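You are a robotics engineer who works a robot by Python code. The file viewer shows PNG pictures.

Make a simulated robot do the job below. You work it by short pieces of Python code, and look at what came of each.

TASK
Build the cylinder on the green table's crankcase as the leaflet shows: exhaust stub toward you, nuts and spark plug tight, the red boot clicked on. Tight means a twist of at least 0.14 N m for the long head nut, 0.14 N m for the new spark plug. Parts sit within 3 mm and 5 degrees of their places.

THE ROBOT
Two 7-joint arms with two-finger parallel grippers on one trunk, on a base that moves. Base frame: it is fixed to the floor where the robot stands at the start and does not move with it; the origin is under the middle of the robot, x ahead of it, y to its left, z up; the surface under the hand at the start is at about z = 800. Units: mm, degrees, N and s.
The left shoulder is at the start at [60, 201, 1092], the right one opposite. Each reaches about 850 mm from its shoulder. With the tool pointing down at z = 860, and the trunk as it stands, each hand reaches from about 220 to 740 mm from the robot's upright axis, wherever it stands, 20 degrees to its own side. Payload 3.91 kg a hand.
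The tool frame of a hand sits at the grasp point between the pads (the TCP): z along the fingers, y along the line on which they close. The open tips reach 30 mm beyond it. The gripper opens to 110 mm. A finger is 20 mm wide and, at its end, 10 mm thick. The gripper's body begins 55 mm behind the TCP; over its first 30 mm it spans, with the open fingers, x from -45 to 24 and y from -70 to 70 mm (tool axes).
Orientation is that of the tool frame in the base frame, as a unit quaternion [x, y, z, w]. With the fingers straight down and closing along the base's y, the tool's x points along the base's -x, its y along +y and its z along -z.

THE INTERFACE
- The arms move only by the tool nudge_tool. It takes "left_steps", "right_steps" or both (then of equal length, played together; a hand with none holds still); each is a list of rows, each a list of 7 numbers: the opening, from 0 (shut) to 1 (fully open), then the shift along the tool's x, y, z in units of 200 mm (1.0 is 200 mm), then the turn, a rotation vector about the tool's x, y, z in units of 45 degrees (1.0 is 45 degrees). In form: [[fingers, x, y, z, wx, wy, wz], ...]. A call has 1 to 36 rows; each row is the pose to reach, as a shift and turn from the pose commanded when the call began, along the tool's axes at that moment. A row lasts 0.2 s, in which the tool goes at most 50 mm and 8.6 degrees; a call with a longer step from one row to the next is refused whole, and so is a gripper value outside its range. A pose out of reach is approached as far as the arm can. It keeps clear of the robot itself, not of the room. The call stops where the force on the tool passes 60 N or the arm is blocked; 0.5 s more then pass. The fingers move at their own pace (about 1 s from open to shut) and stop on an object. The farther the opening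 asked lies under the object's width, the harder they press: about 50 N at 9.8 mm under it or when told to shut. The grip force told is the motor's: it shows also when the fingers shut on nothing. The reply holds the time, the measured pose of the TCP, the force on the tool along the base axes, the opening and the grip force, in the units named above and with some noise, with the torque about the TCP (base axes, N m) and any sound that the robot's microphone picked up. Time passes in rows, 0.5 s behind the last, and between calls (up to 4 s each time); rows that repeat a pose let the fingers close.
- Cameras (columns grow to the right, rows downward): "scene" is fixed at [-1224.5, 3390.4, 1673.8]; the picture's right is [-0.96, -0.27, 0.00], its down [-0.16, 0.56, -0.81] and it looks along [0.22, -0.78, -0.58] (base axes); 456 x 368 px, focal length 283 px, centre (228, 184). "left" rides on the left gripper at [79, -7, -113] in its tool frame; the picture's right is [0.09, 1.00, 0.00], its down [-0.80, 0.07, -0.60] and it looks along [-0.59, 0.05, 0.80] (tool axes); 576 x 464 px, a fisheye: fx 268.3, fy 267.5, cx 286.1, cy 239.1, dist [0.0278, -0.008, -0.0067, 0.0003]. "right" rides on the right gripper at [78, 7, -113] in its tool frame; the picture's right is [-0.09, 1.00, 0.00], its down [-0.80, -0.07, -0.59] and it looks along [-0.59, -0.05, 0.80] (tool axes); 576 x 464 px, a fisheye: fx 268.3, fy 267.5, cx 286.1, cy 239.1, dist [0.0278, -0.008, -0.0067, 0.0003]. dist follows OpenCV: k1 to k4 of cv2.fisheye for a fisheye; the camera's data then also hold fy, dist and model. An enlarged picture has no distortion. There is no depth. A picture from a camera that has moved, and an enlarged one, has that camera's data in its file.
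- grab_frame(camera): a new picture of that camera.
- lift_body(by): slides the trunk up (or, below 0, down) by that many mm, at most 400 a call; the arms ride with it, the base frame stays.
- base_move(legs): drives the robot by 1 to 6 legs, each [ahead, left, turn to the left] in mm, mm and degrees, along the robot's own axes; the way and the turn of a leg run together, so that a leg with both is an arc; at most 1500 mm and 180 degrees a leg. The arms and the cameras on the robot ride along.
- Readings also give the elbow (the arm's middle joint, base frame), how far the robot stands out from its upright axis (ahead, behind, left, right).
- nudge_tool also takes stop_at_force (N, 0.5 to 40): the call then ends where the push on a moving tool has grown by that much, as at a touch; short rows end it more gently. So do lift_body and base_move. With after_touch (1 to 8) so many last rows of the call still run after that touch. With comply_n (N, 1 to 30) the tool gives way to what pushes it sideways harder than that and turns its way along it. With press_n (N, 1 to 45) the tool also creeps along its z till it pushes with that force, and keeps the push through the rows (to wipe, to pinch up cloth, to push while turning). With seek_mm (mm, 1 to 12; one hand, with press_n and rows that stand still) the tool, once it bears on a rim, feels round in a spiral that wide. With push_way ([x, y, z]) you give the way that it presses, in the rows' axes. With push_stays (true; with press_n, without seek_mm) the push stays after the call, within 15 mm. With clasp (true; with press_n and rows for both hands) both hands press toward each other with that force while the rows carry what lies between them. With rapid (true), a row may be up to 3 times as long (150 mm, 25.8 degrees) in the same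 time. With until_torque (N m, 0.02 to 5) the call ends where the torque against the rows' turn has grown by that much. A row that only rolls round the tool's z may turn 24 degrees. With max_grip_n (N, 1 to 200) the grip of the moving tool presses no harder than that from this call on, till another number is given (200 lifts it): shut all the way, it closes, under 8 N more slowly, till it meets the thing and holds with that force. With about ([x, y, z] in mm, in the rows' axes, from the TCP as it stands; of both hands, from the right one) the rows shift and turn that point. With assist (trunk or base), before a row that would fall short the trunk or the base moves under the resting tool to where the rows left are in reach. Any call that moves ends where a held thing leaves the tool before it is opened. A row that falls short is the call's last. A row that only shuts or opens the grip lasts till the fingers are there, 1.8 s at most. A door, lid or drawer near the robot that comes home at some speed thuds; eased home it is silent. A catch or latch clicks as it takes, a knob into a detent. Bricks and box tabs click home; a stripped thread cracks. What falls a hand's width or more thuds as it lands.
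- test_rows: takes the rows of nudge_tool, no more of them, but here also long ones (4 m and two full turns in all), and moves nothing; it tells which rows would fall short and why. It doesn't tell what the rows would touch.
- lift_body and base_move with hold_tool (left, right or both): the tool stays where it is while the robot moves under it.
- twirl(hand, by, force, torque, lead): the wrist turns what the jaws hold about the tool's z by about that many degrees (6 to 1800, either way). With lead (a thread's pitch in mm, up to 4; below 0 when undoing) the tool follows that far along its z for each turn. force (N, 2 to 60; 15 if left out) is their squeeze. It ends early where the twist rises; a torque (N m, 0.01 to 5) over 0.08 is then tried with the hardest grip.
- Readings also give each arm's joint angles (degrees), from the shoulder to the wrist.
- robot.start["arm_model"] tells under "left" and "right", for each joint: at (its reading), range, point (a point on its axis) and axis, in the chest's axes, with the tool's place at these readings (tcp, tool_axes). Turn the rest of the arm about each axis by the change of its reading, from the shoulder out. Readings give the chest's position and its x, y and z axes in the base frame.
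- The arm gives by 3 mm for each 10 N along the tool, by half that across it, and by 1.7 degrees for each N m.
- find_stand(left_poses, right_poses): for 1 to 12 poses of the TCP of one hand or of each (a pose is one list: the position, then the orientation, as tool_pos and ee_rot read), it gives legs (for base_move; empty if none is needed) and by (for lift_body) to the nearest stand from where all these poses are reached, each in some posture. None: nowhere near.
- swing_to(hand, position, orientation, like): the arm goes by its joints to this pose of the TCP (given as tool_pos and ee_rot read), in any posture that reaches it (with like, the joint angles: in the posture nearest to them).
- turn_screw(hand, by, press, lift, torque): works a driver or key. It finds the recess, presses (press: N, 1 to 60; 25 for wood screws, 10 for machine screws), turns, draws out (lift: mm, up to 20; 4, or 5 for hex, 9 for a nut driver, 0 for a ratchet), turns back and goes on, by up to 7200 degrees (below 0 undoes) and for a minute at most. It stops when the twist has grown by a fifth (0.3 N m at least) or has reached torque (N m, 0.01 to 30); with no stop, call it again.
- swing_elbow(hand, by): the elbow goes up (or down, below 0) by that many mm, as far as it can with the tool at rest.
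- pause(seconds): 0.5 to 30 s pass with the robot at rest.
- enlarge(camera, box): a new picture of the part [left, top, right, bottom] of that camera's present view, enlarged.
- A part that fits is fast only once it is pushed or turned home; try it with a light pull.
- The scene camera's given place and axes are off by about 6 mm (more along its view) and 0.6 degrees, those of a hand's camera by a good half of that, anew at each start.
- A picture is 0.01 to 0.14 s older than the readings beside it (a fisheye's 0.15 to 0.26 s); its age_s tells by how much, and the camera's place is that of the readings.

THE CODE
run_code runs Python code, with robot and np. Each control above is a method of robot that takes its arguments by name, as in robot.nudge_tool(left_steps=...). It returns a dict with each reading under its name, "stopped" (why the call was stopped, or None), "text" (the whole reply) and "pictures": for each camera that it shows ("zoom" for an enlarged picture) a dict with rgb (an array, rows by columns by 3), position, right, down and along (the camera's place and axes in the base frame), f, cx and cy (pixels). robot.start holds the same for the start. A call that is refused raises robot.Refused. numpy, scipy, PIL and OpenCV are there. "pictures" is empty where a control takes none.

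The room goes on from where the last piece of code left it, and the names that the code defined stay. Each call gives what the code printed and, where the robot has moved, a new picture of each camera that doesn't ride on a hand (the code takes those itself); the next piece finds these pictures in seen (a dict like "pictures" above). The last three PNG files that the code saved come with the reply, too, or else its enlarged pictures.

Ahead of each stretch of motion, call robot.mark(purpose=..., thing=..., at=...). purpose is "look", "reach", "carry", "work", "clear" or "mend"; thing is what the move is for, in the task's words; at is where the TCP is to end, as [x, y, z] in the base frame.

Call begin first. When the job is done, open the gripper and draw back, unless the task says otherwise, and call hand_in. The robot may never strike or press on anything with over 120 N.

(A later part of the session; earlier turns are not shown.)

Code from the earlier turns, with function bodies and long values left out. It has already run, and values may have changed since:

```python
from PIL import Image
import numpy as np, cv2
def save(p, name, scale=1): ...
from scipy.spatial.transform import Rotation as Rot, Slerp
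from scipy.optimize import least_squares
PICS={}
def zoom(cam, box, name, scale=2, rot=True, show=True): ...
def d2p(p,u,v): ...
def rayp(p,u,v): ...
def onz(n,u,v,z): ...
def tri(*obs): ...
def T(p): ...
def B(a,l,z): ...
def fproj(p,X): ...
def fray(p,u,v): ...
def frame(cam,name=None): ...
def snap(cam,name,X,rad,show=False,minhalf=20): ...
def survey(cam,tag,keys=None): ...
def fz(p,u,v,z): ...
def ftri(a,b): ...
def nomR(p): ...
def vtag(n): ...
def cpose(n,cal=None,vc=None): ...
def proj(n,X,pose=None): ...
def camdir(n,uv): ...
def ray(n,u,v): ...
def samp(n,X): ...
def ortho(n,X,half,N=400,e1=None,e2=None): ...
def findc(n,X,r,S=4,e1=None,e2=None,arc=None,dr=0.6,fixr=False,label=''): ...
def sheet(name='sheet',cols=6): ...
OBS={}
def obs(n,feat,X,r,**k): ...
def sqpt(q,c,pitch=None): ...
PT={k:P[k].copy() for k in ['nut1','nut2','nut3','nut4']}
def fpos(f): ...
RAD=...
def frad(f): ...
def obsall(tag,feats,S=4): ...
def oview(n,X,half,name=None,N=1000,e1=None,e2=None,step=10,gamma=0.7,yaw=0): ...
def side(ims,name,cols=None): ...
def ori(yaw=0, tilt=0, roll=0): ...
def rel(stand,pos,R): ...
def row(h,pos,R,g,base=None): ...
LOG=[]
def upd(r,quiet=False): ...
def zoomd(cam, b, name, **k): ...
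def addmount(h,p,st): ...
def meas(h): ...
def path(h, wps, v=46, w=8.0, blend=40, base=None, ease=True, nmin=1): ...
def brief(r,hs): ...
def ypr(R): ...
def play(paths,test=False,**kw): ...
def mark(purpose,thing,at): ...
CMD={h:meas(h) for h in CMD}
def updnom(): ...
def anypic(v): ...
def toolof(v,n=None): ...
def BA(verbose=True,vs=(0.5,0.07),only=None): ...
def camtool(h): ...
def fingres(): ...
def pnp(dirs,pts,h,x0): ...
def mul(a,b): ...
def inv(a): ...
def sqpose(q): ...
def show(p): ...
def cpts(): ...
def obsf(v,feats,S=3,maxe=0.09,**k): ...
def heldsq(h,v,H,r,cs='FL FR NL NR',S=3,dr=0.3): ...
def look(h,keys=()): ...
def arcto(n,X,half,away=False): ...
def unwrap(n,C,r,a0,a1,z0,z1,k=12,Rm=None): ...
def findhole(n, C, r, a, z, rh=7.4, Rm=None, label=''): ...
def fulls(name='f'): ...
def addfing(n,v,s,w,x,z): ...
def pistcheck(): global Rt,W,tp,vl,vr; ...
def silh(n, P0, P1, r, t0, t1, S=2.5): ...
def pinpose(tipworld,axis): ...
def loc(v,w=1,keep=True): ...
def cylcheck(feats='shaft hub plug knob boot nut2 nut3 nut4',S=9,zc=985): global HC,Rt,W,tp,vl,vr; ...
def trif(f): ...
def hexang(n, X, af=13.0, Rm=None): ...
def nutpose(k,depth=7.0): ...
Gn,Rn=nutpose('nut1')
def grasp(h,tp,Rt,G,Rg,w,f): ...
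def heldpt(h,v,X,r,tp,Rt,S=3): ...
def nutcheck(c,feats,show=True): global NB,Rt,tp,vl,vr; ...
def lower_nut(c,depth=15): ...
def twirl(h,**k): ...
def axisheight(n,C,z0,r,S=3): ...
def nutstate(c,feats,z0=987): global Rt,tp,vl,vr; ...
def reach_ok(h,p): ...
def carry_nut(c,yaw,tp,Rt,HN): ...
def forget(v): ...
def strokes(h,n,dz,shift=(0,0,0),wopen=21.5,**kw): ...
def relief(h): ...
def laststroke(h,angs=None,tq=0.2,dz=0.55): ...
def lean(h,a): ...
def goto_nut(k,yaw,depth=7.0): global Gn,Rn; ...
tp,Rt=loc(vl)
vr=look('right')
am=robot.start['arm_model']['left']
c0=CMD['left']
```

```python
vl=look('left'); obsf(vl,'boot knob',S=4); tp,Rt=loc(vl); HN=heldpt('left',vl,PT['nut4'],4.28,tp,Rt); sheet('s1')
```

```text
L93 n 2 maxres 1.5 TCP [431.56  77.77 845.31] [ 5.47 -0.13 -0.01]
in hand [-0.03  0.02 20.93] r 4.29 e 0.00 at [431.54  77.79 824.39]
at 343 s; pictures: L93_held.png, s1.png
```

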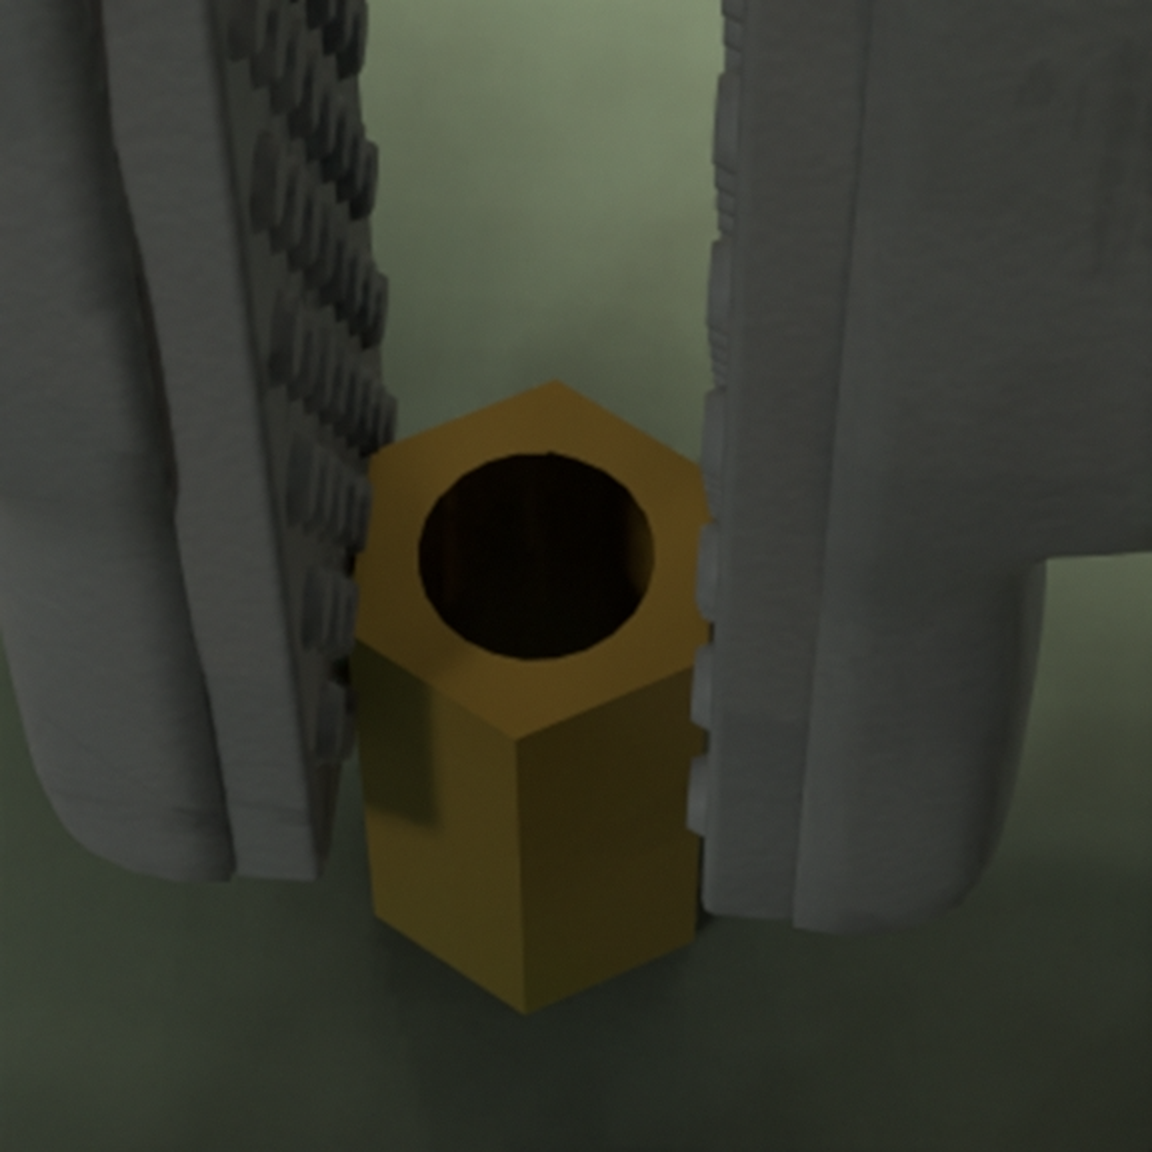

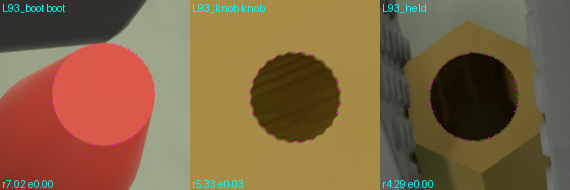

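```python
r=carry_nut('NR',30,tp,Rt,HN)
```

```text
20 every row is in reach
t 348.3 stopped: None
  left T [ 649.41 -202.68 1029.  ] ypr [29.91  0.22 -0.13] F [ 0.11 -0.28 -0.9 ] M [ 0.01  0.01 -0.05] w 12.5 gf 17.0
  >> ["left joints allow a turn about the tool's z of: [260.0, -120.0]", 'stops so far: 1, the hardest at 63 N']
at 348 s; pictures: scene
```

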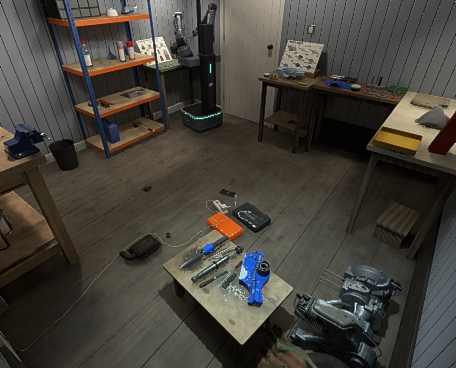

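```python
nutcheck('NR','stud.NR nNL nFR hub knob plug')
```

```text
dropped stud.NR 2.57 0.26
dropped nFR 4.36 0.12
out of view hub
out of view plug
L94 n 2 maxres 1.7 TCP [ 649.98 -203.46 1027.55] [30.01  0.31 -0.18]
in hand [-0.1   0.03 20.93] 4.30408159505573
nut bottom - stud [ 0.37 -0.84  5.84]
at 348 s; pictures: f.png, s1.png, o1.png
```

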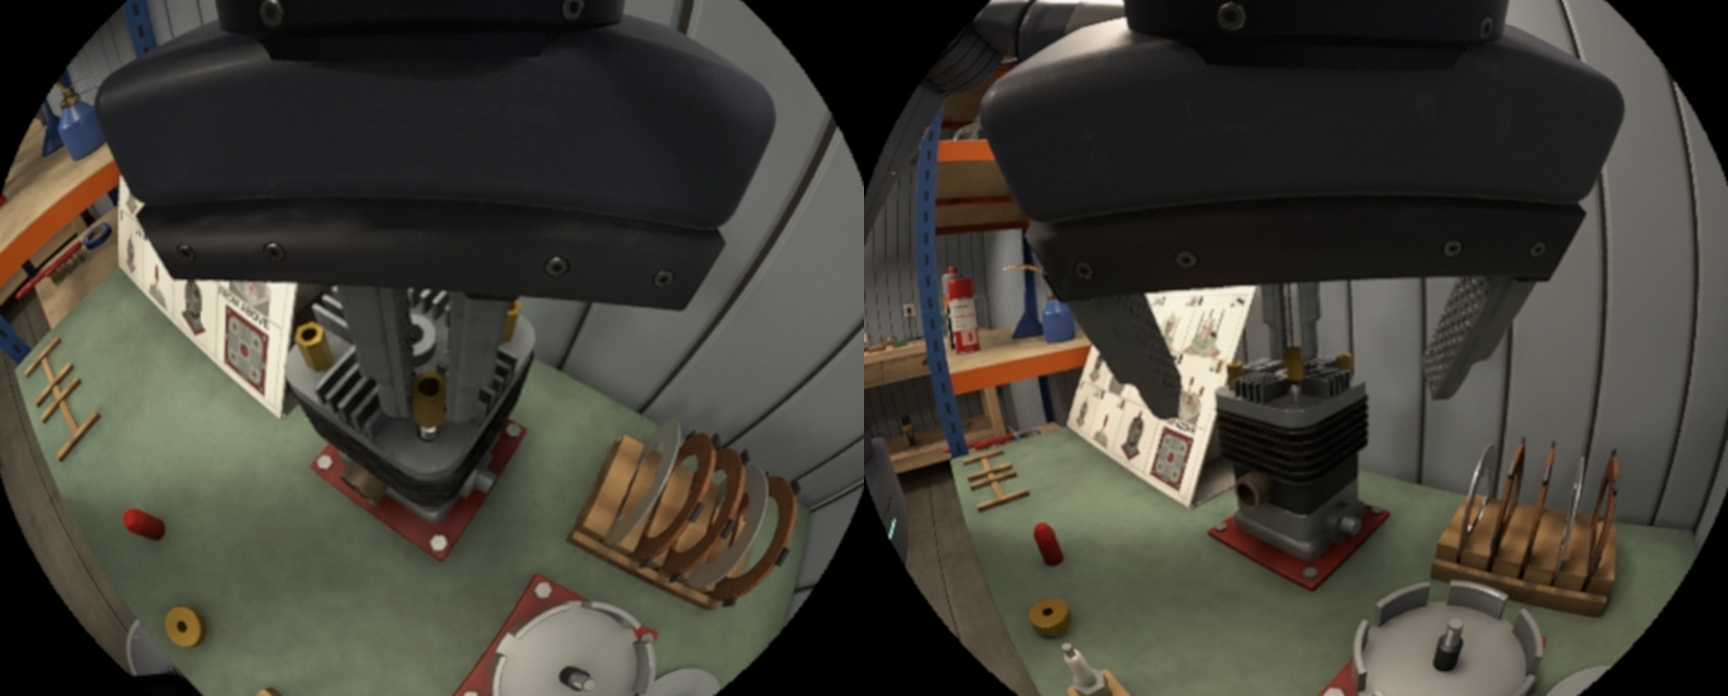

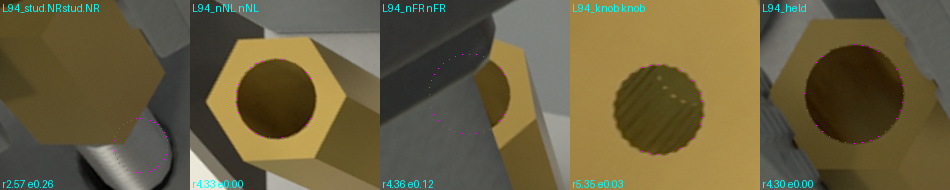

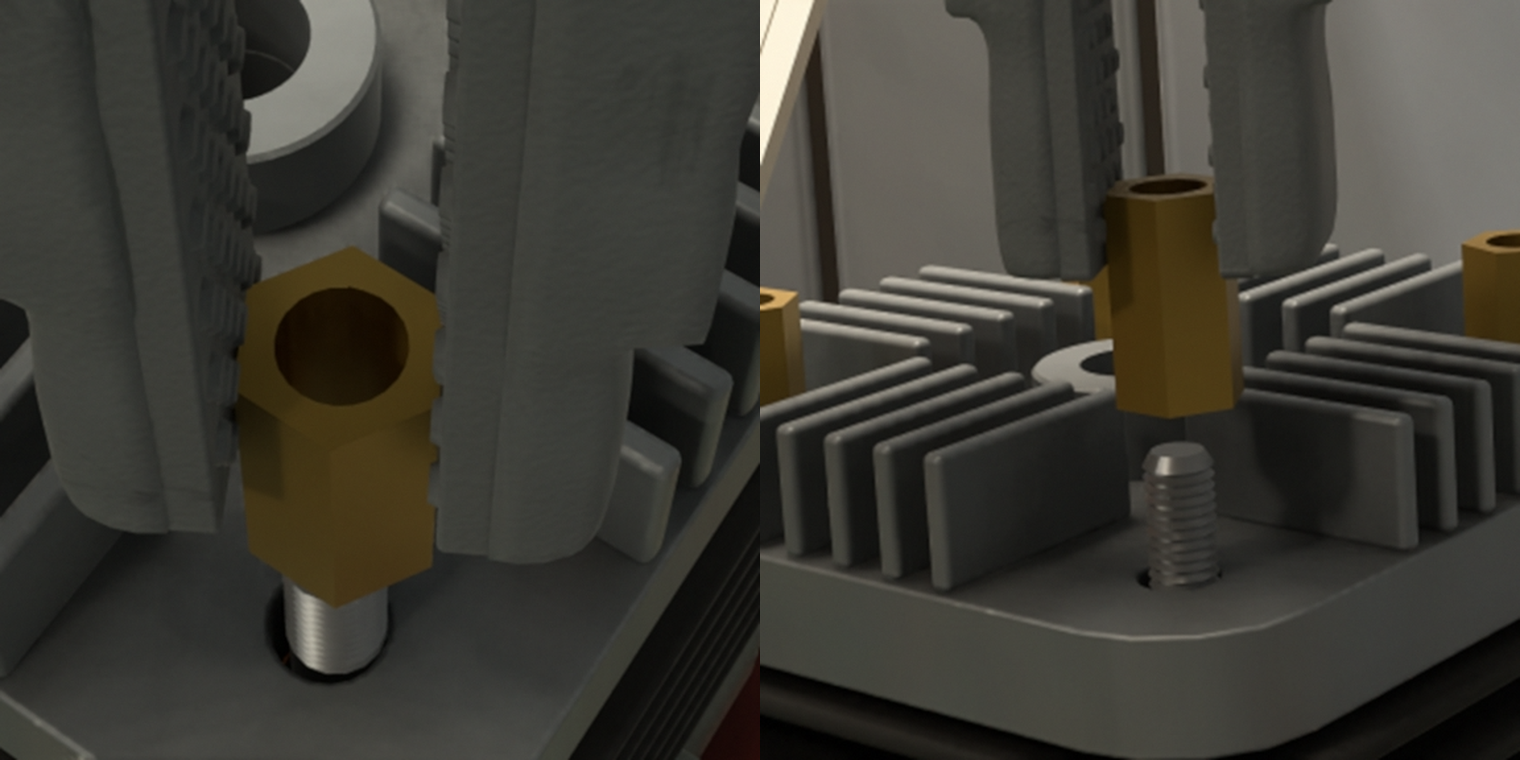

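```python
r=lower_nut('NR')
```

```text
t 350.6 stopped: stopped in row 9 (left hand): the force on the tool changed by as much as was asked; the commanded pose now lies on the row's line, as far along as the tool got
  left T [ 648.88 -202.69 1013.  ] ypr [29.91  0.33 -0.25] F [ 0.55 -2.15 -0.8 ] M [-0.09 -0.11  0.02] w 12.5 gf 18.2
  >> ["left joints allow a turn about the tool's z of: [270.0, -120.0]", 'stops so far: 1, the hardest at 63 N', "stopped in row 9 (left hand): the force on the tool changed by as much as was asked; the commanded pose now lies on the row's line, as far along as the tool got"]
at 351 s; pictures: scene
```

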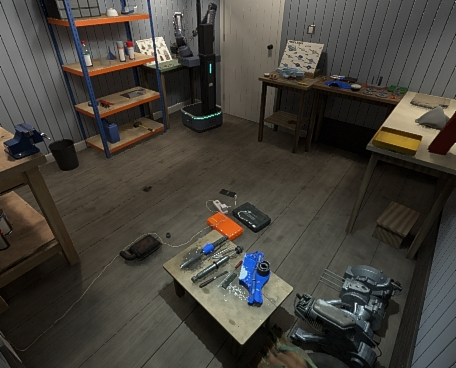

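```python
nutcheck('NR','nNL knob boot',show=False)
```

```text
L96 n 3 maxres 1.4 TCP [ 649.59 -202.61 1012.52] [29.97  0.34 -0.34]
in hand [-0.11 -0.02 20.93] 4.28732288155162
nut bottom - stud [ 0.1  -0.13 -9.19]
at 351 s; pictures: s1.png, o1.png
```

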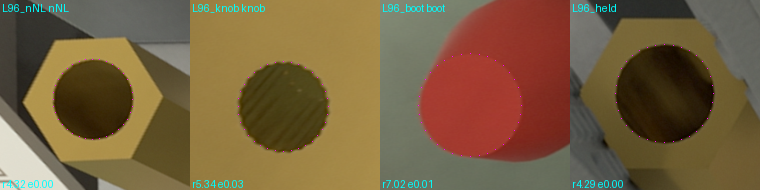

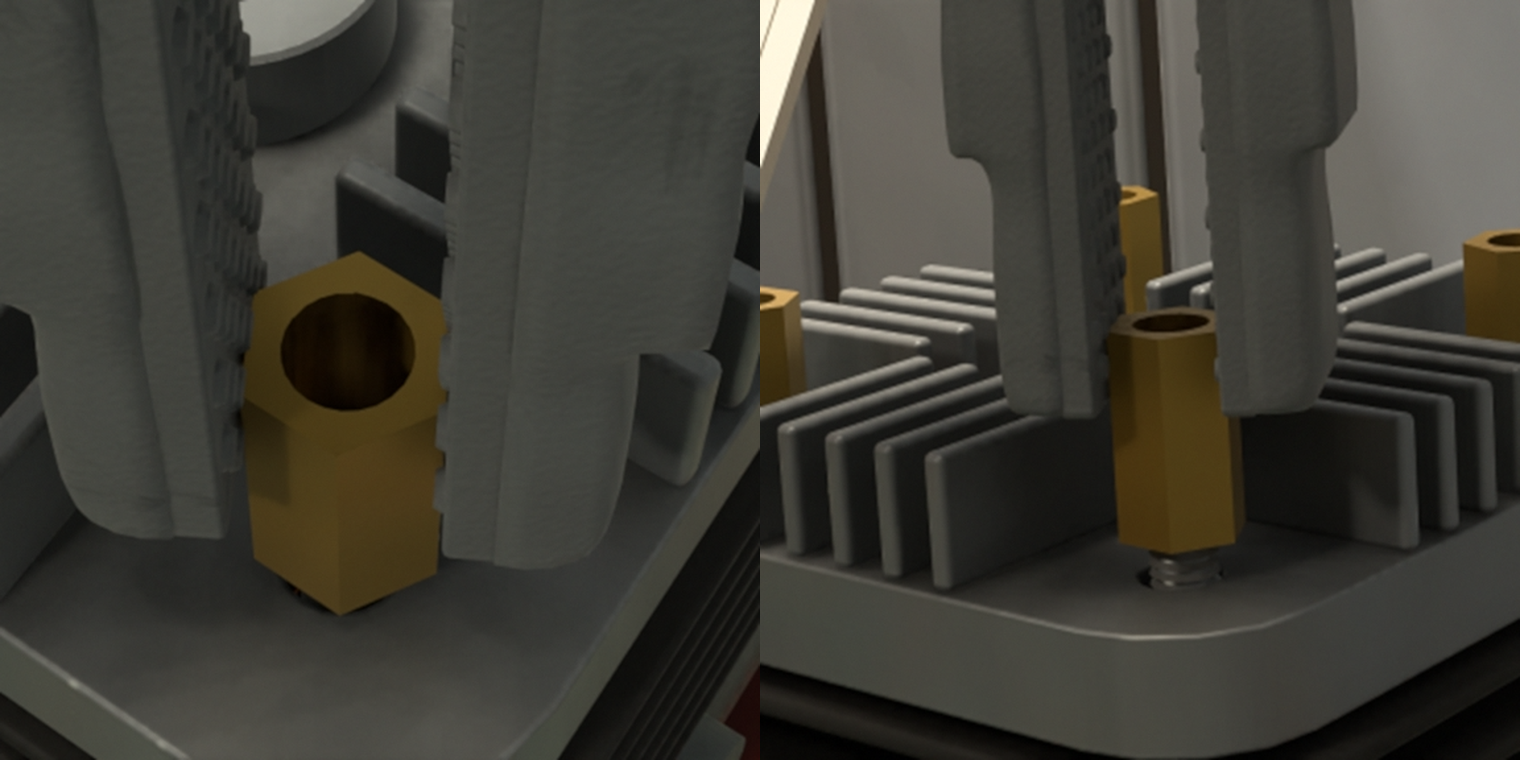

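```python
mark('work','long head nut',np.r_[fpos('stud.NR')[:2],1009.6])
r=strokes('left',2,0.28,shift=np.array([0,0,-0.6])+relief('left'),max_grip_n=18)
```

```text
t 361.1 stopped: None
  left T [ 648.45 -202.97 1012.9 ] ypr [30.02  0.33 -0.14] F [-0.25 -3.12 -0.1 ] M [ 0.    0.02 -0.03] w 12.6 gf 15.4
  >> ["left joints allow a turn about the tool's z of: [270.0, -120.0]", 'stops so far: 1, the hardest at 63 N']
at 361 s; pictures: scene
```

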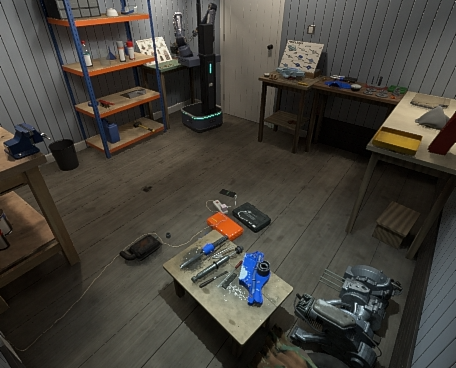

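```python
nutstate('NR','nNL knob boot',990)
```

```text
L98 n 3 maxres 1.8 TCP [ 649.11 -202.88 1012.4 ] [30.05  0.36 -0.29]
nut top 990.21 (seated 986.2) off 0.02 r 4.29 e 0.00; tips z 983.00 tip axis - stud [-0.65 -0.36] hex (np.float64(0.5), np.float64(13.1)) fingers 0.048702129751234224
at 361 s; pictures: s1.png, o1.png
```

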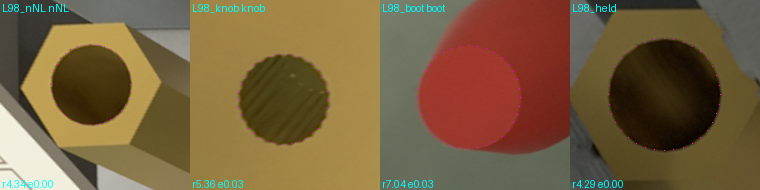

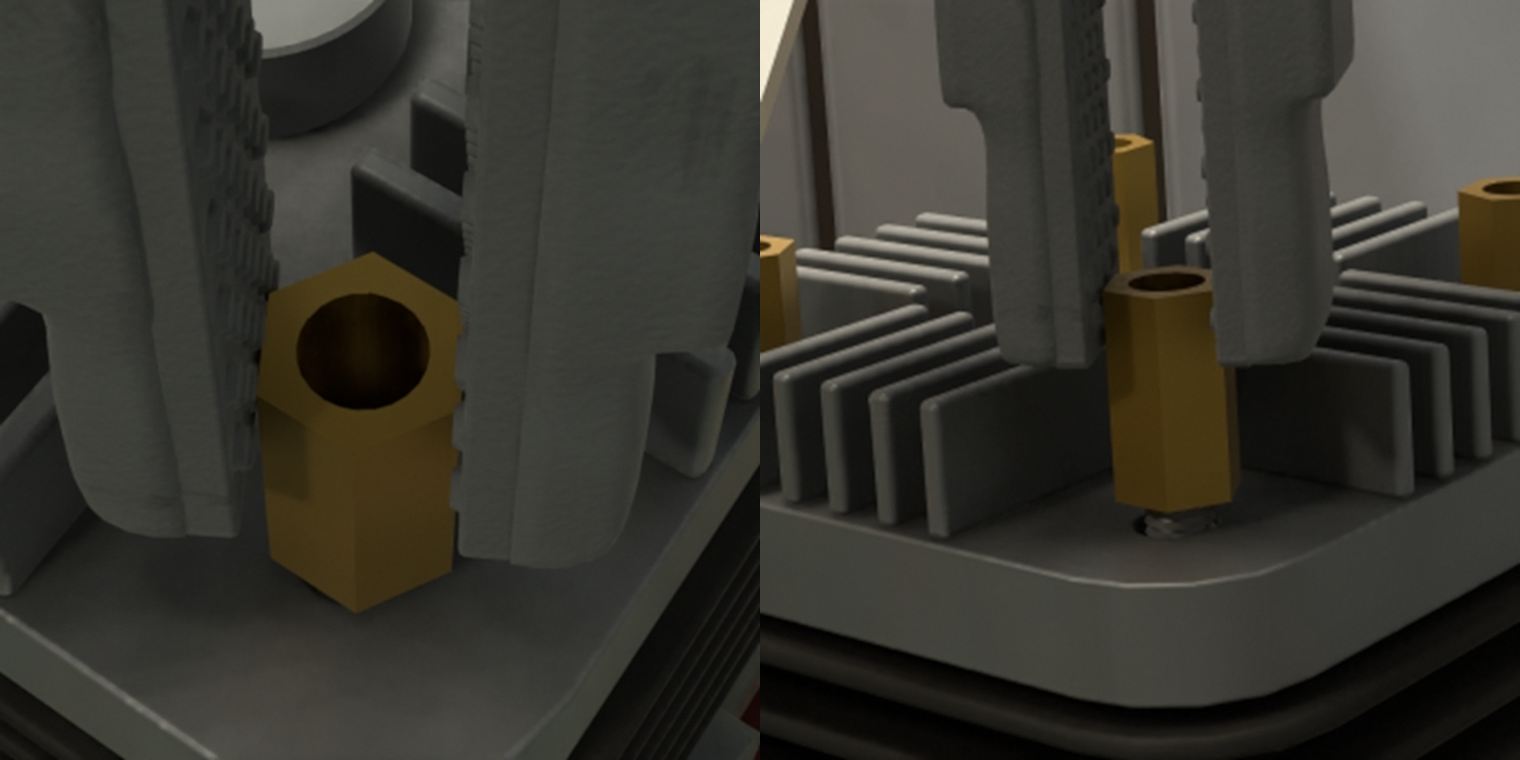

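```python
r=strokes('left',2,0.5,shift=relief('left')+B(0.45,0.25,0),max_grip_n=18)
if not r['stopped'] and abs(r['left_moment'][2])<0.1: r=strokes('left',2,0.45,shift=relief('left'),max_grip_n=18)
```

```text
t 371.7 stopped: None
  left T [ 649.43 -201.92 1011.7 ] ypr [29.91  0.35  0.09] F [ 2.21 -0.94  0.9 ] M [-0.07 -0.02 -0.01] w 12.6 gf 15.6
  >> ["left joints allow a turn about the tool's z of: [270.0, -120.0]", 'stops so far: 1, the hardest at 63 N']
t 381.9 stopped: None
  left T [ 649.06 -202.07 1011.4 ] ypr [29.91  0.34 -0.02] F [ 1.12 -0.63  1.6 ] M [ 0.03  0.   -0.03] w 12.6 gf 16.3
  >> ["left joints allow a turn about the tool's z of: [270.0, -120.0]", 'stops so far: 1, the hardest at 63 N']
at 382 s; pictures: scene
```

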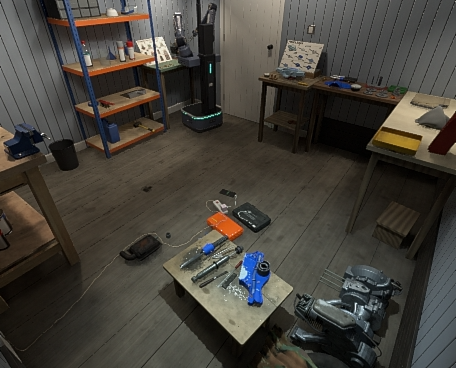

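```python
nutstate('NR','nNL knob boot',987.7)
```

```text
L100 n 3 maxres 1.3 TCP [ 649.64 -202.67 1010.35] [29.92  0.36 -0.05]
nut top 987.60 (seated 986.2) off 0.00 r 4.28 e 0.00; tips z 980.95 tip axis - stud [-0.17 -0.06] hex (np.float64(0.5), np.float64(13.1)) fingers 59.9204595602729
at 382 s; pictures: s1.png, o1.png
```

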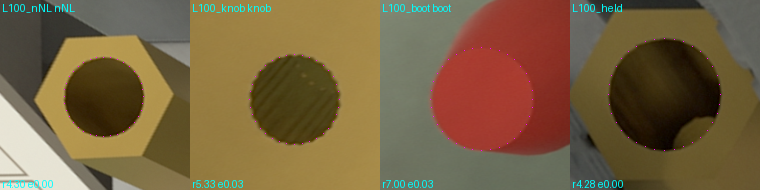

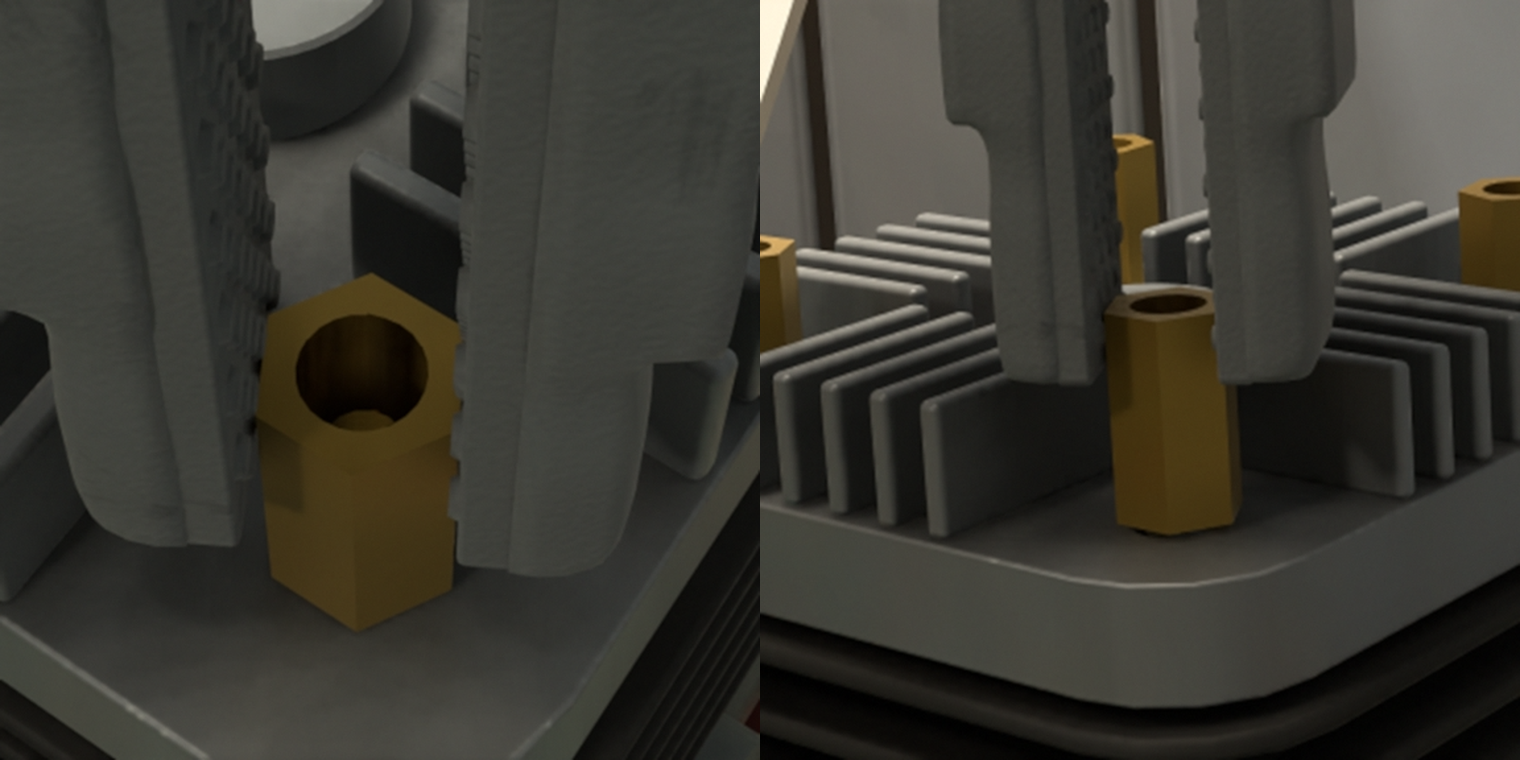

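```python
r=strokes('left',1,0.3,shift=relief('left'),max_grip_n=18)
if not r['stopped']: r=laststroke('left')
```

```text
t 387.1 stopped: None
  left T [ 649.3  -201.87 1011.3 ] ypr [29.8   0.22 -0.13] F [ 0.9  -1.69  2.1 ] M [-0.01  0.05  0.02] w 12.6 gf 15.7
  >> ["left joints allow a turn about the tool's z of: [270.0, -120.0]", 'stops so far: 1, the hardest at 63 N']
t 393.8 stopped: stopped in row 23 (left hand): the torque grew by the amount asked; the commanded pose is now the measured one
  left T [ 650.04 -202.11 1010.  ] ypr [-157.66    0.      0.23] F [ 3.33 -1.57  0.8 ] M [-0.04 -0.07 -0.06] w 11.9 gf 48.6
  >> ["left joints allow a turn about the tool's z of: [80.0, -310.0]", 'stops so far: 1, the hardest at 63 N', 'stopped in row 23 (left hand): the torque grew by the amount asked; the commanded pose is now the measured one']
turned 187.45227042649913
at 394 s; pictures: scene
```

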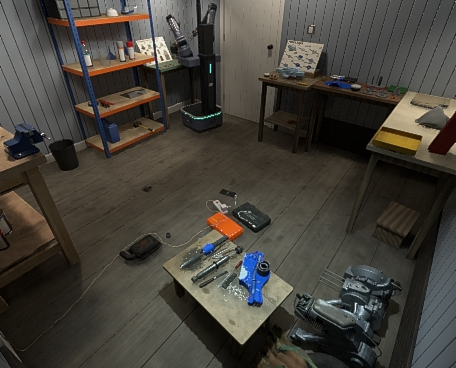

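```python
r=lean('left',1.5)
```

```text
t 394.4 stopped: None
  left T [ 650.08 -202.2  1010.  ] ypr [-158.8    -0.      0.11] F [ 0.65 -0.28  0.3 ] M [-0.03  0.02  0.22] w 11.9 gf 48.7
  >> ["left joints allow a turn about the tool's z of: [80.0, -310.0]", 'stops so far: 1, the hardest at 63 N']
at 394 s; pictures: scene
```

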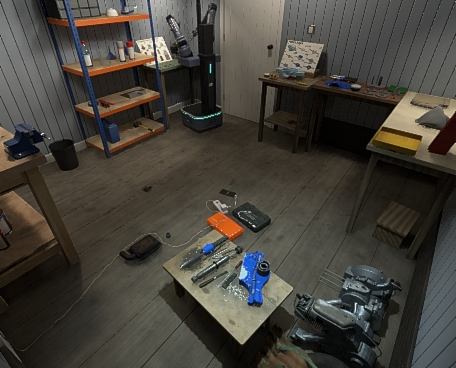

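```python
nutstate('NR','nNL nFR knob boot plug hub',986.3); fulls()
```

```text
dropped plug 3.21 0.19
dropped hub 8.25 0.3
L102 n 4 maxres 15.9 TCP [ 649.91 -202.54 1009.74] [-157.83    0.05    0.19]
nut top 986.32 (seated 986.2) off 0.02 r 4.30 e 0.00; tips z 980.34 tip axis - stud [-0.04 -0.09] hex (np.float64(52.5), np.float64(13.0)) fingers 52.17401376002542
at 394 s; pictures: s1.png, o1.png, f.png
```

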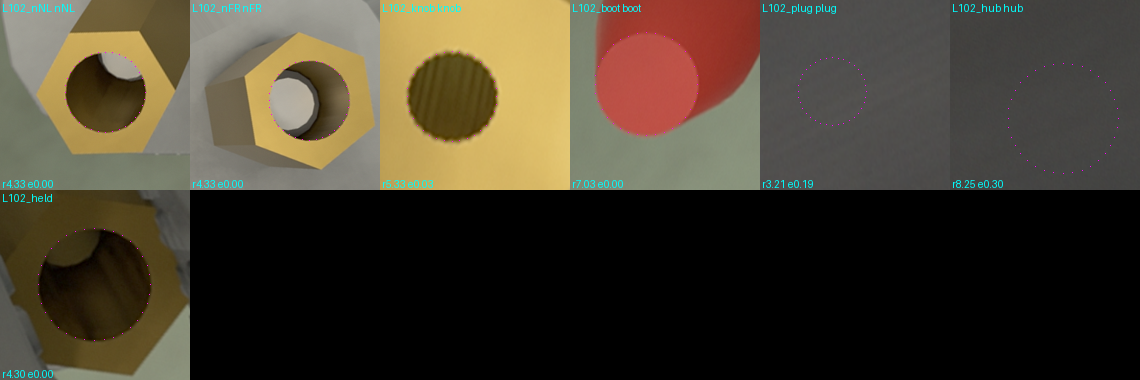

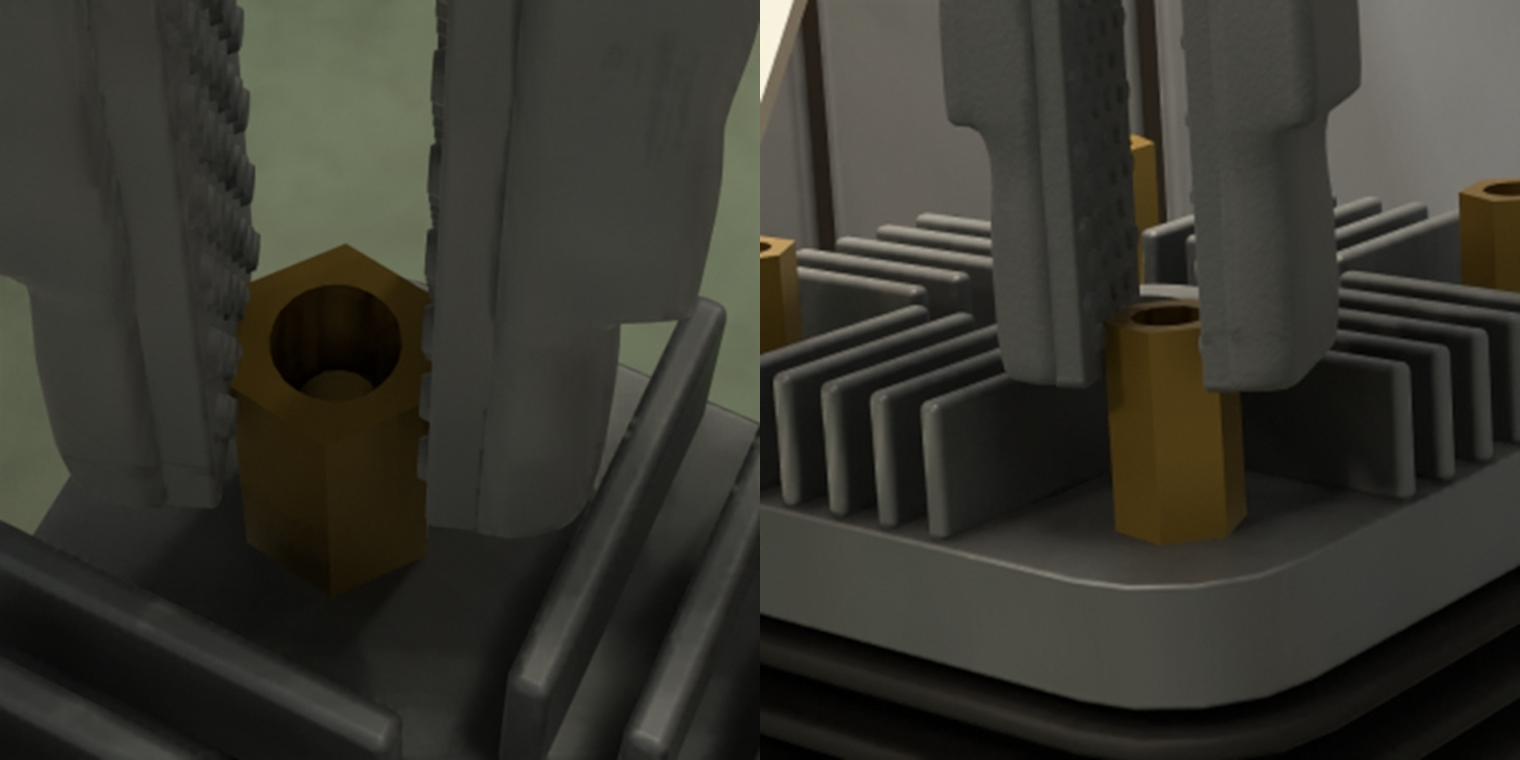

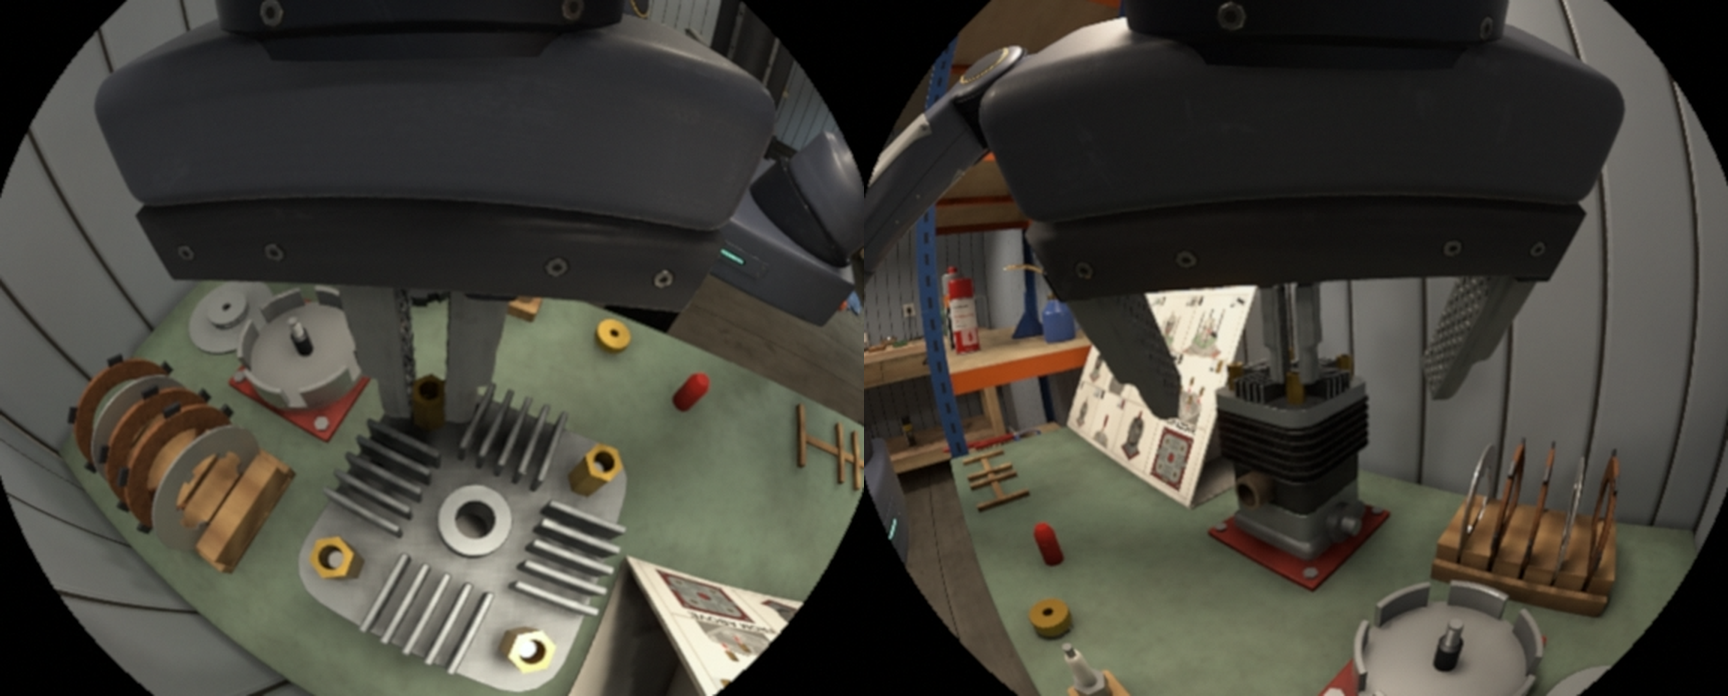

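```python
print(RAD, [k for k in OBS if k[1] in('boss2','plug')])
obsf(vl,'boss2 shaft',S=3); print(T(PT['boss2']),T(trif('boss2')))
tp,Rt=loc(vl,w=0.3)
n=vr+'_plugall'; p=snap('right',n,PT['plug']-[0,0,28],45,show=True)
print([k for k in PICS if 'plug' in k])
print([k for k in PICS if 'leaf' in k.lower()])
sheet('s1')
```

```text
{'stud': 3.0, 'cyl': 4.66, 'head': 4.9, 'green': 4.75, 'orange': 4.75, 'nut1': 4.27, 'nut2': 4.27, 'nut3': 4.27, 'nut4': 4.27, 'pin': 6, 'boot': 7, 'plug': 3, 'green.C': 33, 'orange.C': 30, 'cyl.C': 29, 'head.C': 7.5, 'deck': np.float64(26.190135710835857), 'pist': 28.7, 'pist2': 28.6, 'knob': 5.3, 'hub': np.float64(8.222018693020269), 'shaft': np.float64(3.983253722476744), 'boss': 7.25, 'boss2': 7.3, 'nNL': 4.29, 'nFR': 4.3} [('R0', 'plug'), ('L0', 'plug'), ('L1', 'plug'), ('R1', 'plug'), ('R2', 'plug'), ('L8', 'plug'), ('R9', 'plug'), ('R10', 'plug'), ('L11', 'plug'), ('R12', 'plug'), ('R13', 'plug'), ('R14', 'plug'), ('L15', 'plug'), ('R16', 'plug'), ('L17', 'plug'), ('R18', 'plug'), ('L19', 'plug'), ('R20', 'plug'), ('L21', 'plug'), ('R25', 'plug'), ('L26', 'plug'), ('R27', 'plug'), ('R28', 'plug'), ('L29', 'plug'), ('R30', 'plug'), ('R32', 'plug'), ('L40', 'plug'), ('R41', 'plug'), ('R59', 'plug'), ('L61', 'boss2'), ('L65', 'boss2'), ('L69', 'plug'), ('L70', 'plug'), ('L71', 'plug'), ('L71', 'boss2'), ('L83', 'boss2'), ('L85', 'boss2')]
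[ 684.6 -166.3  974.5] [ 684.59 -166.25  974.46]
L102 n 6 maxres 4.9 TCP [ 649.94 -202.59 1009.69] [-157.79    0.02    0.16]
['l_plug', 'L0_plug', 'R0_plug', 'L1_plug', 'R1_plug', 'R2_plug', 'L8_plug', 'R9_plug', 'R10_plug', 'L11_plug', 'R12_plug', 'R13_plug', 'R14_plug', 'L15_plug', 'R16_plug', 'L17_plug', 'R18_plug', 'L19_plug', 'R20_plug', 'L21_plug', 'R25_plug', 'L26_plug', 'R27_plug', 'R28_plug', 'L29_plug', 'R30_plug', 'L31_plug', 'R32_plug', 'R33_plug', 'L40_plug', 'R41_plug', 'R59_plug', 'L69_plug', 'L70_plug', 'L71_plug', 'L73_plug', 'L102_plug', 'R103_plugall']
['r_leaf', 's_leaf', 'l_leaf', 'R1_leaf', 'L1_leaf', 'L1_leaf2']
at 394 s; pictures: R103_plugall.png, s1.png
```

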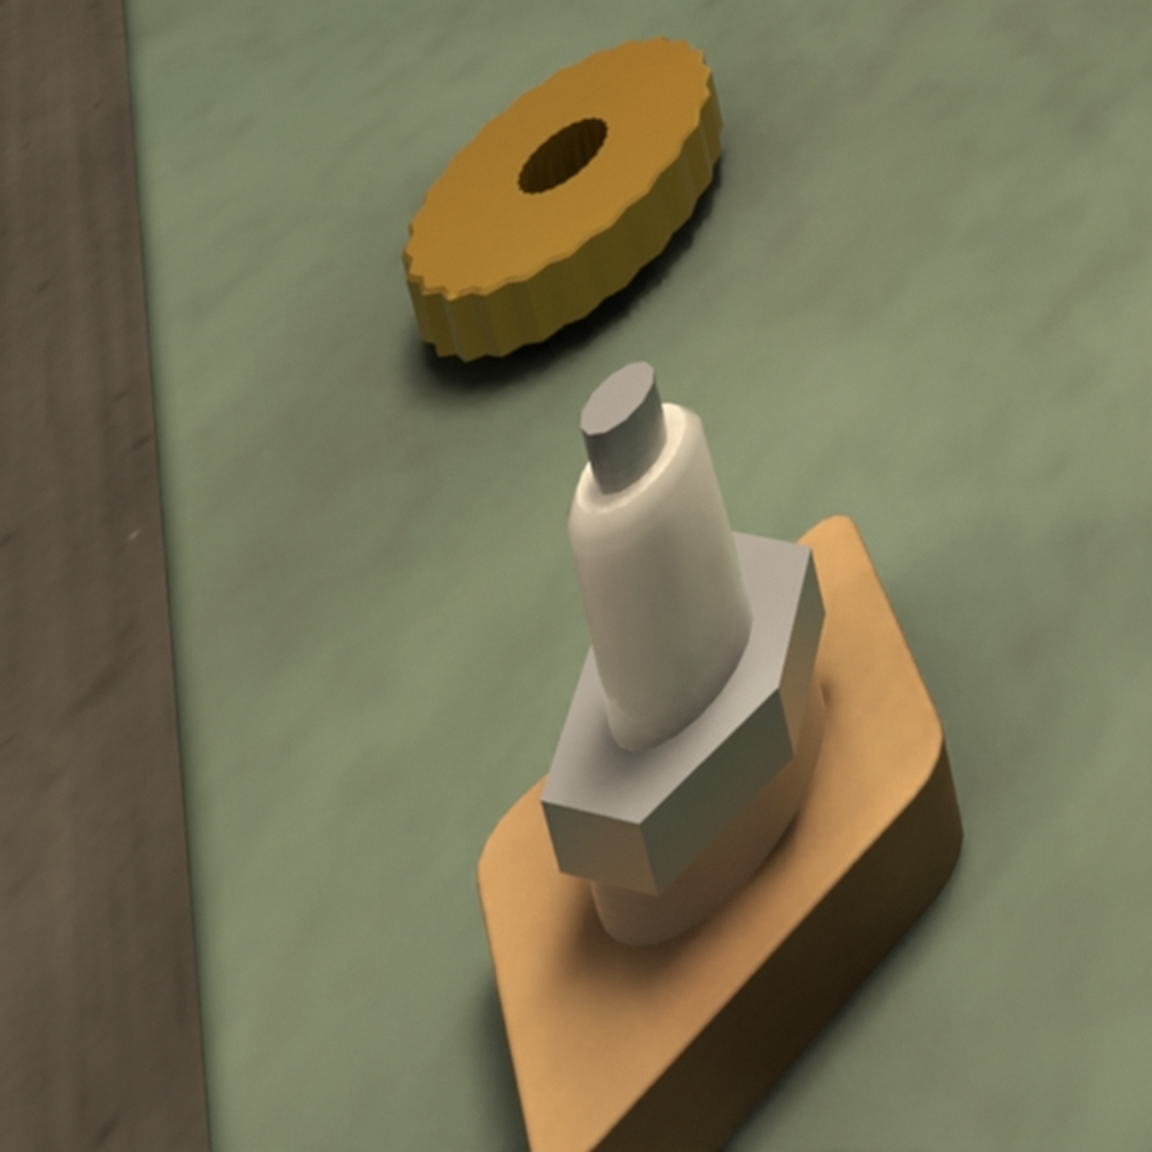

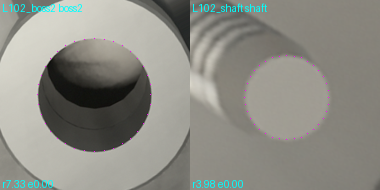

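```python
obsf(vr,'plug knob boot shaft',S=4); tpr,Rtr=loc(vr)
n=vr+'_plugall'
P=PT['plug']
# side view in the plane through the axis facing the camera
def sideview(n,X,half,N=800,step=5):
    o=cpose(n)[0]; d=X-o; d[2]=0; d/=np.linalg.norm(d); e1=np.cross(d,[0,0,1.]); return oview(n,X,half,N=N,e1=e1,e2=np.array([0,0,-1.]),step=step)
def ray(n,uv):
    o,Rm=cpose(n); d=Rm@camdir(n,np.array(uv,float)); return o,np.ravel(d)
top=[(541,801),(640,823),(779,689),(810,546)]; bot=[(560,872),(658,894),(793,755),(825,610)]
def res(x):
    out=[]
    for i,(a,b) in enumerate(zip(top,bot)):
        an=np.radians(x[0]+60*i); Q=P+B(x[1]*np.cos(an),x[1]*np.sin(an),0)
        out+=list(np.ravel(proj(n,np.r_[Q[:2],x[2]]))-a)+list(np.ravel(proj(n,np.r_[Q[:2],x[3]]))-b)
    return out
s=min((least_squares(res,[a,12,838,826]) for a in range(0,360,60)),key=lambda s:s.cost); print(s.x,np.abs(s.fun).max(),'AF',s.x[1]*3**.5,'flat normal',(s.x[0]+30)%60)
side([sideview(n,np.r_[P[:2],840],40),oview(n,np.r_[P[:2],s.x[2]],25,N=800,step=5)],'o1')
snap('right',vr+'_leaf',B(660,50,860),150,show=False)
Image.fromarray(PICS[vr+'_leaf']['rgb']).save('o2.png')
Image.fromarray(PICS['L1_leaf']['rgb']).save('o3.png')
```

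```text
R103 n 4 maxres 2.1 TCP [ 524.97 -317.8  1039.01] [42.87 44.    0.23]
[235.06 -48.24 977.14 988.92] 305.1481675644052 AF -83.5499875809087 flat normal 25.060857007980758
at 394 s; pictures: o1.png, o2.png, o3.png
```

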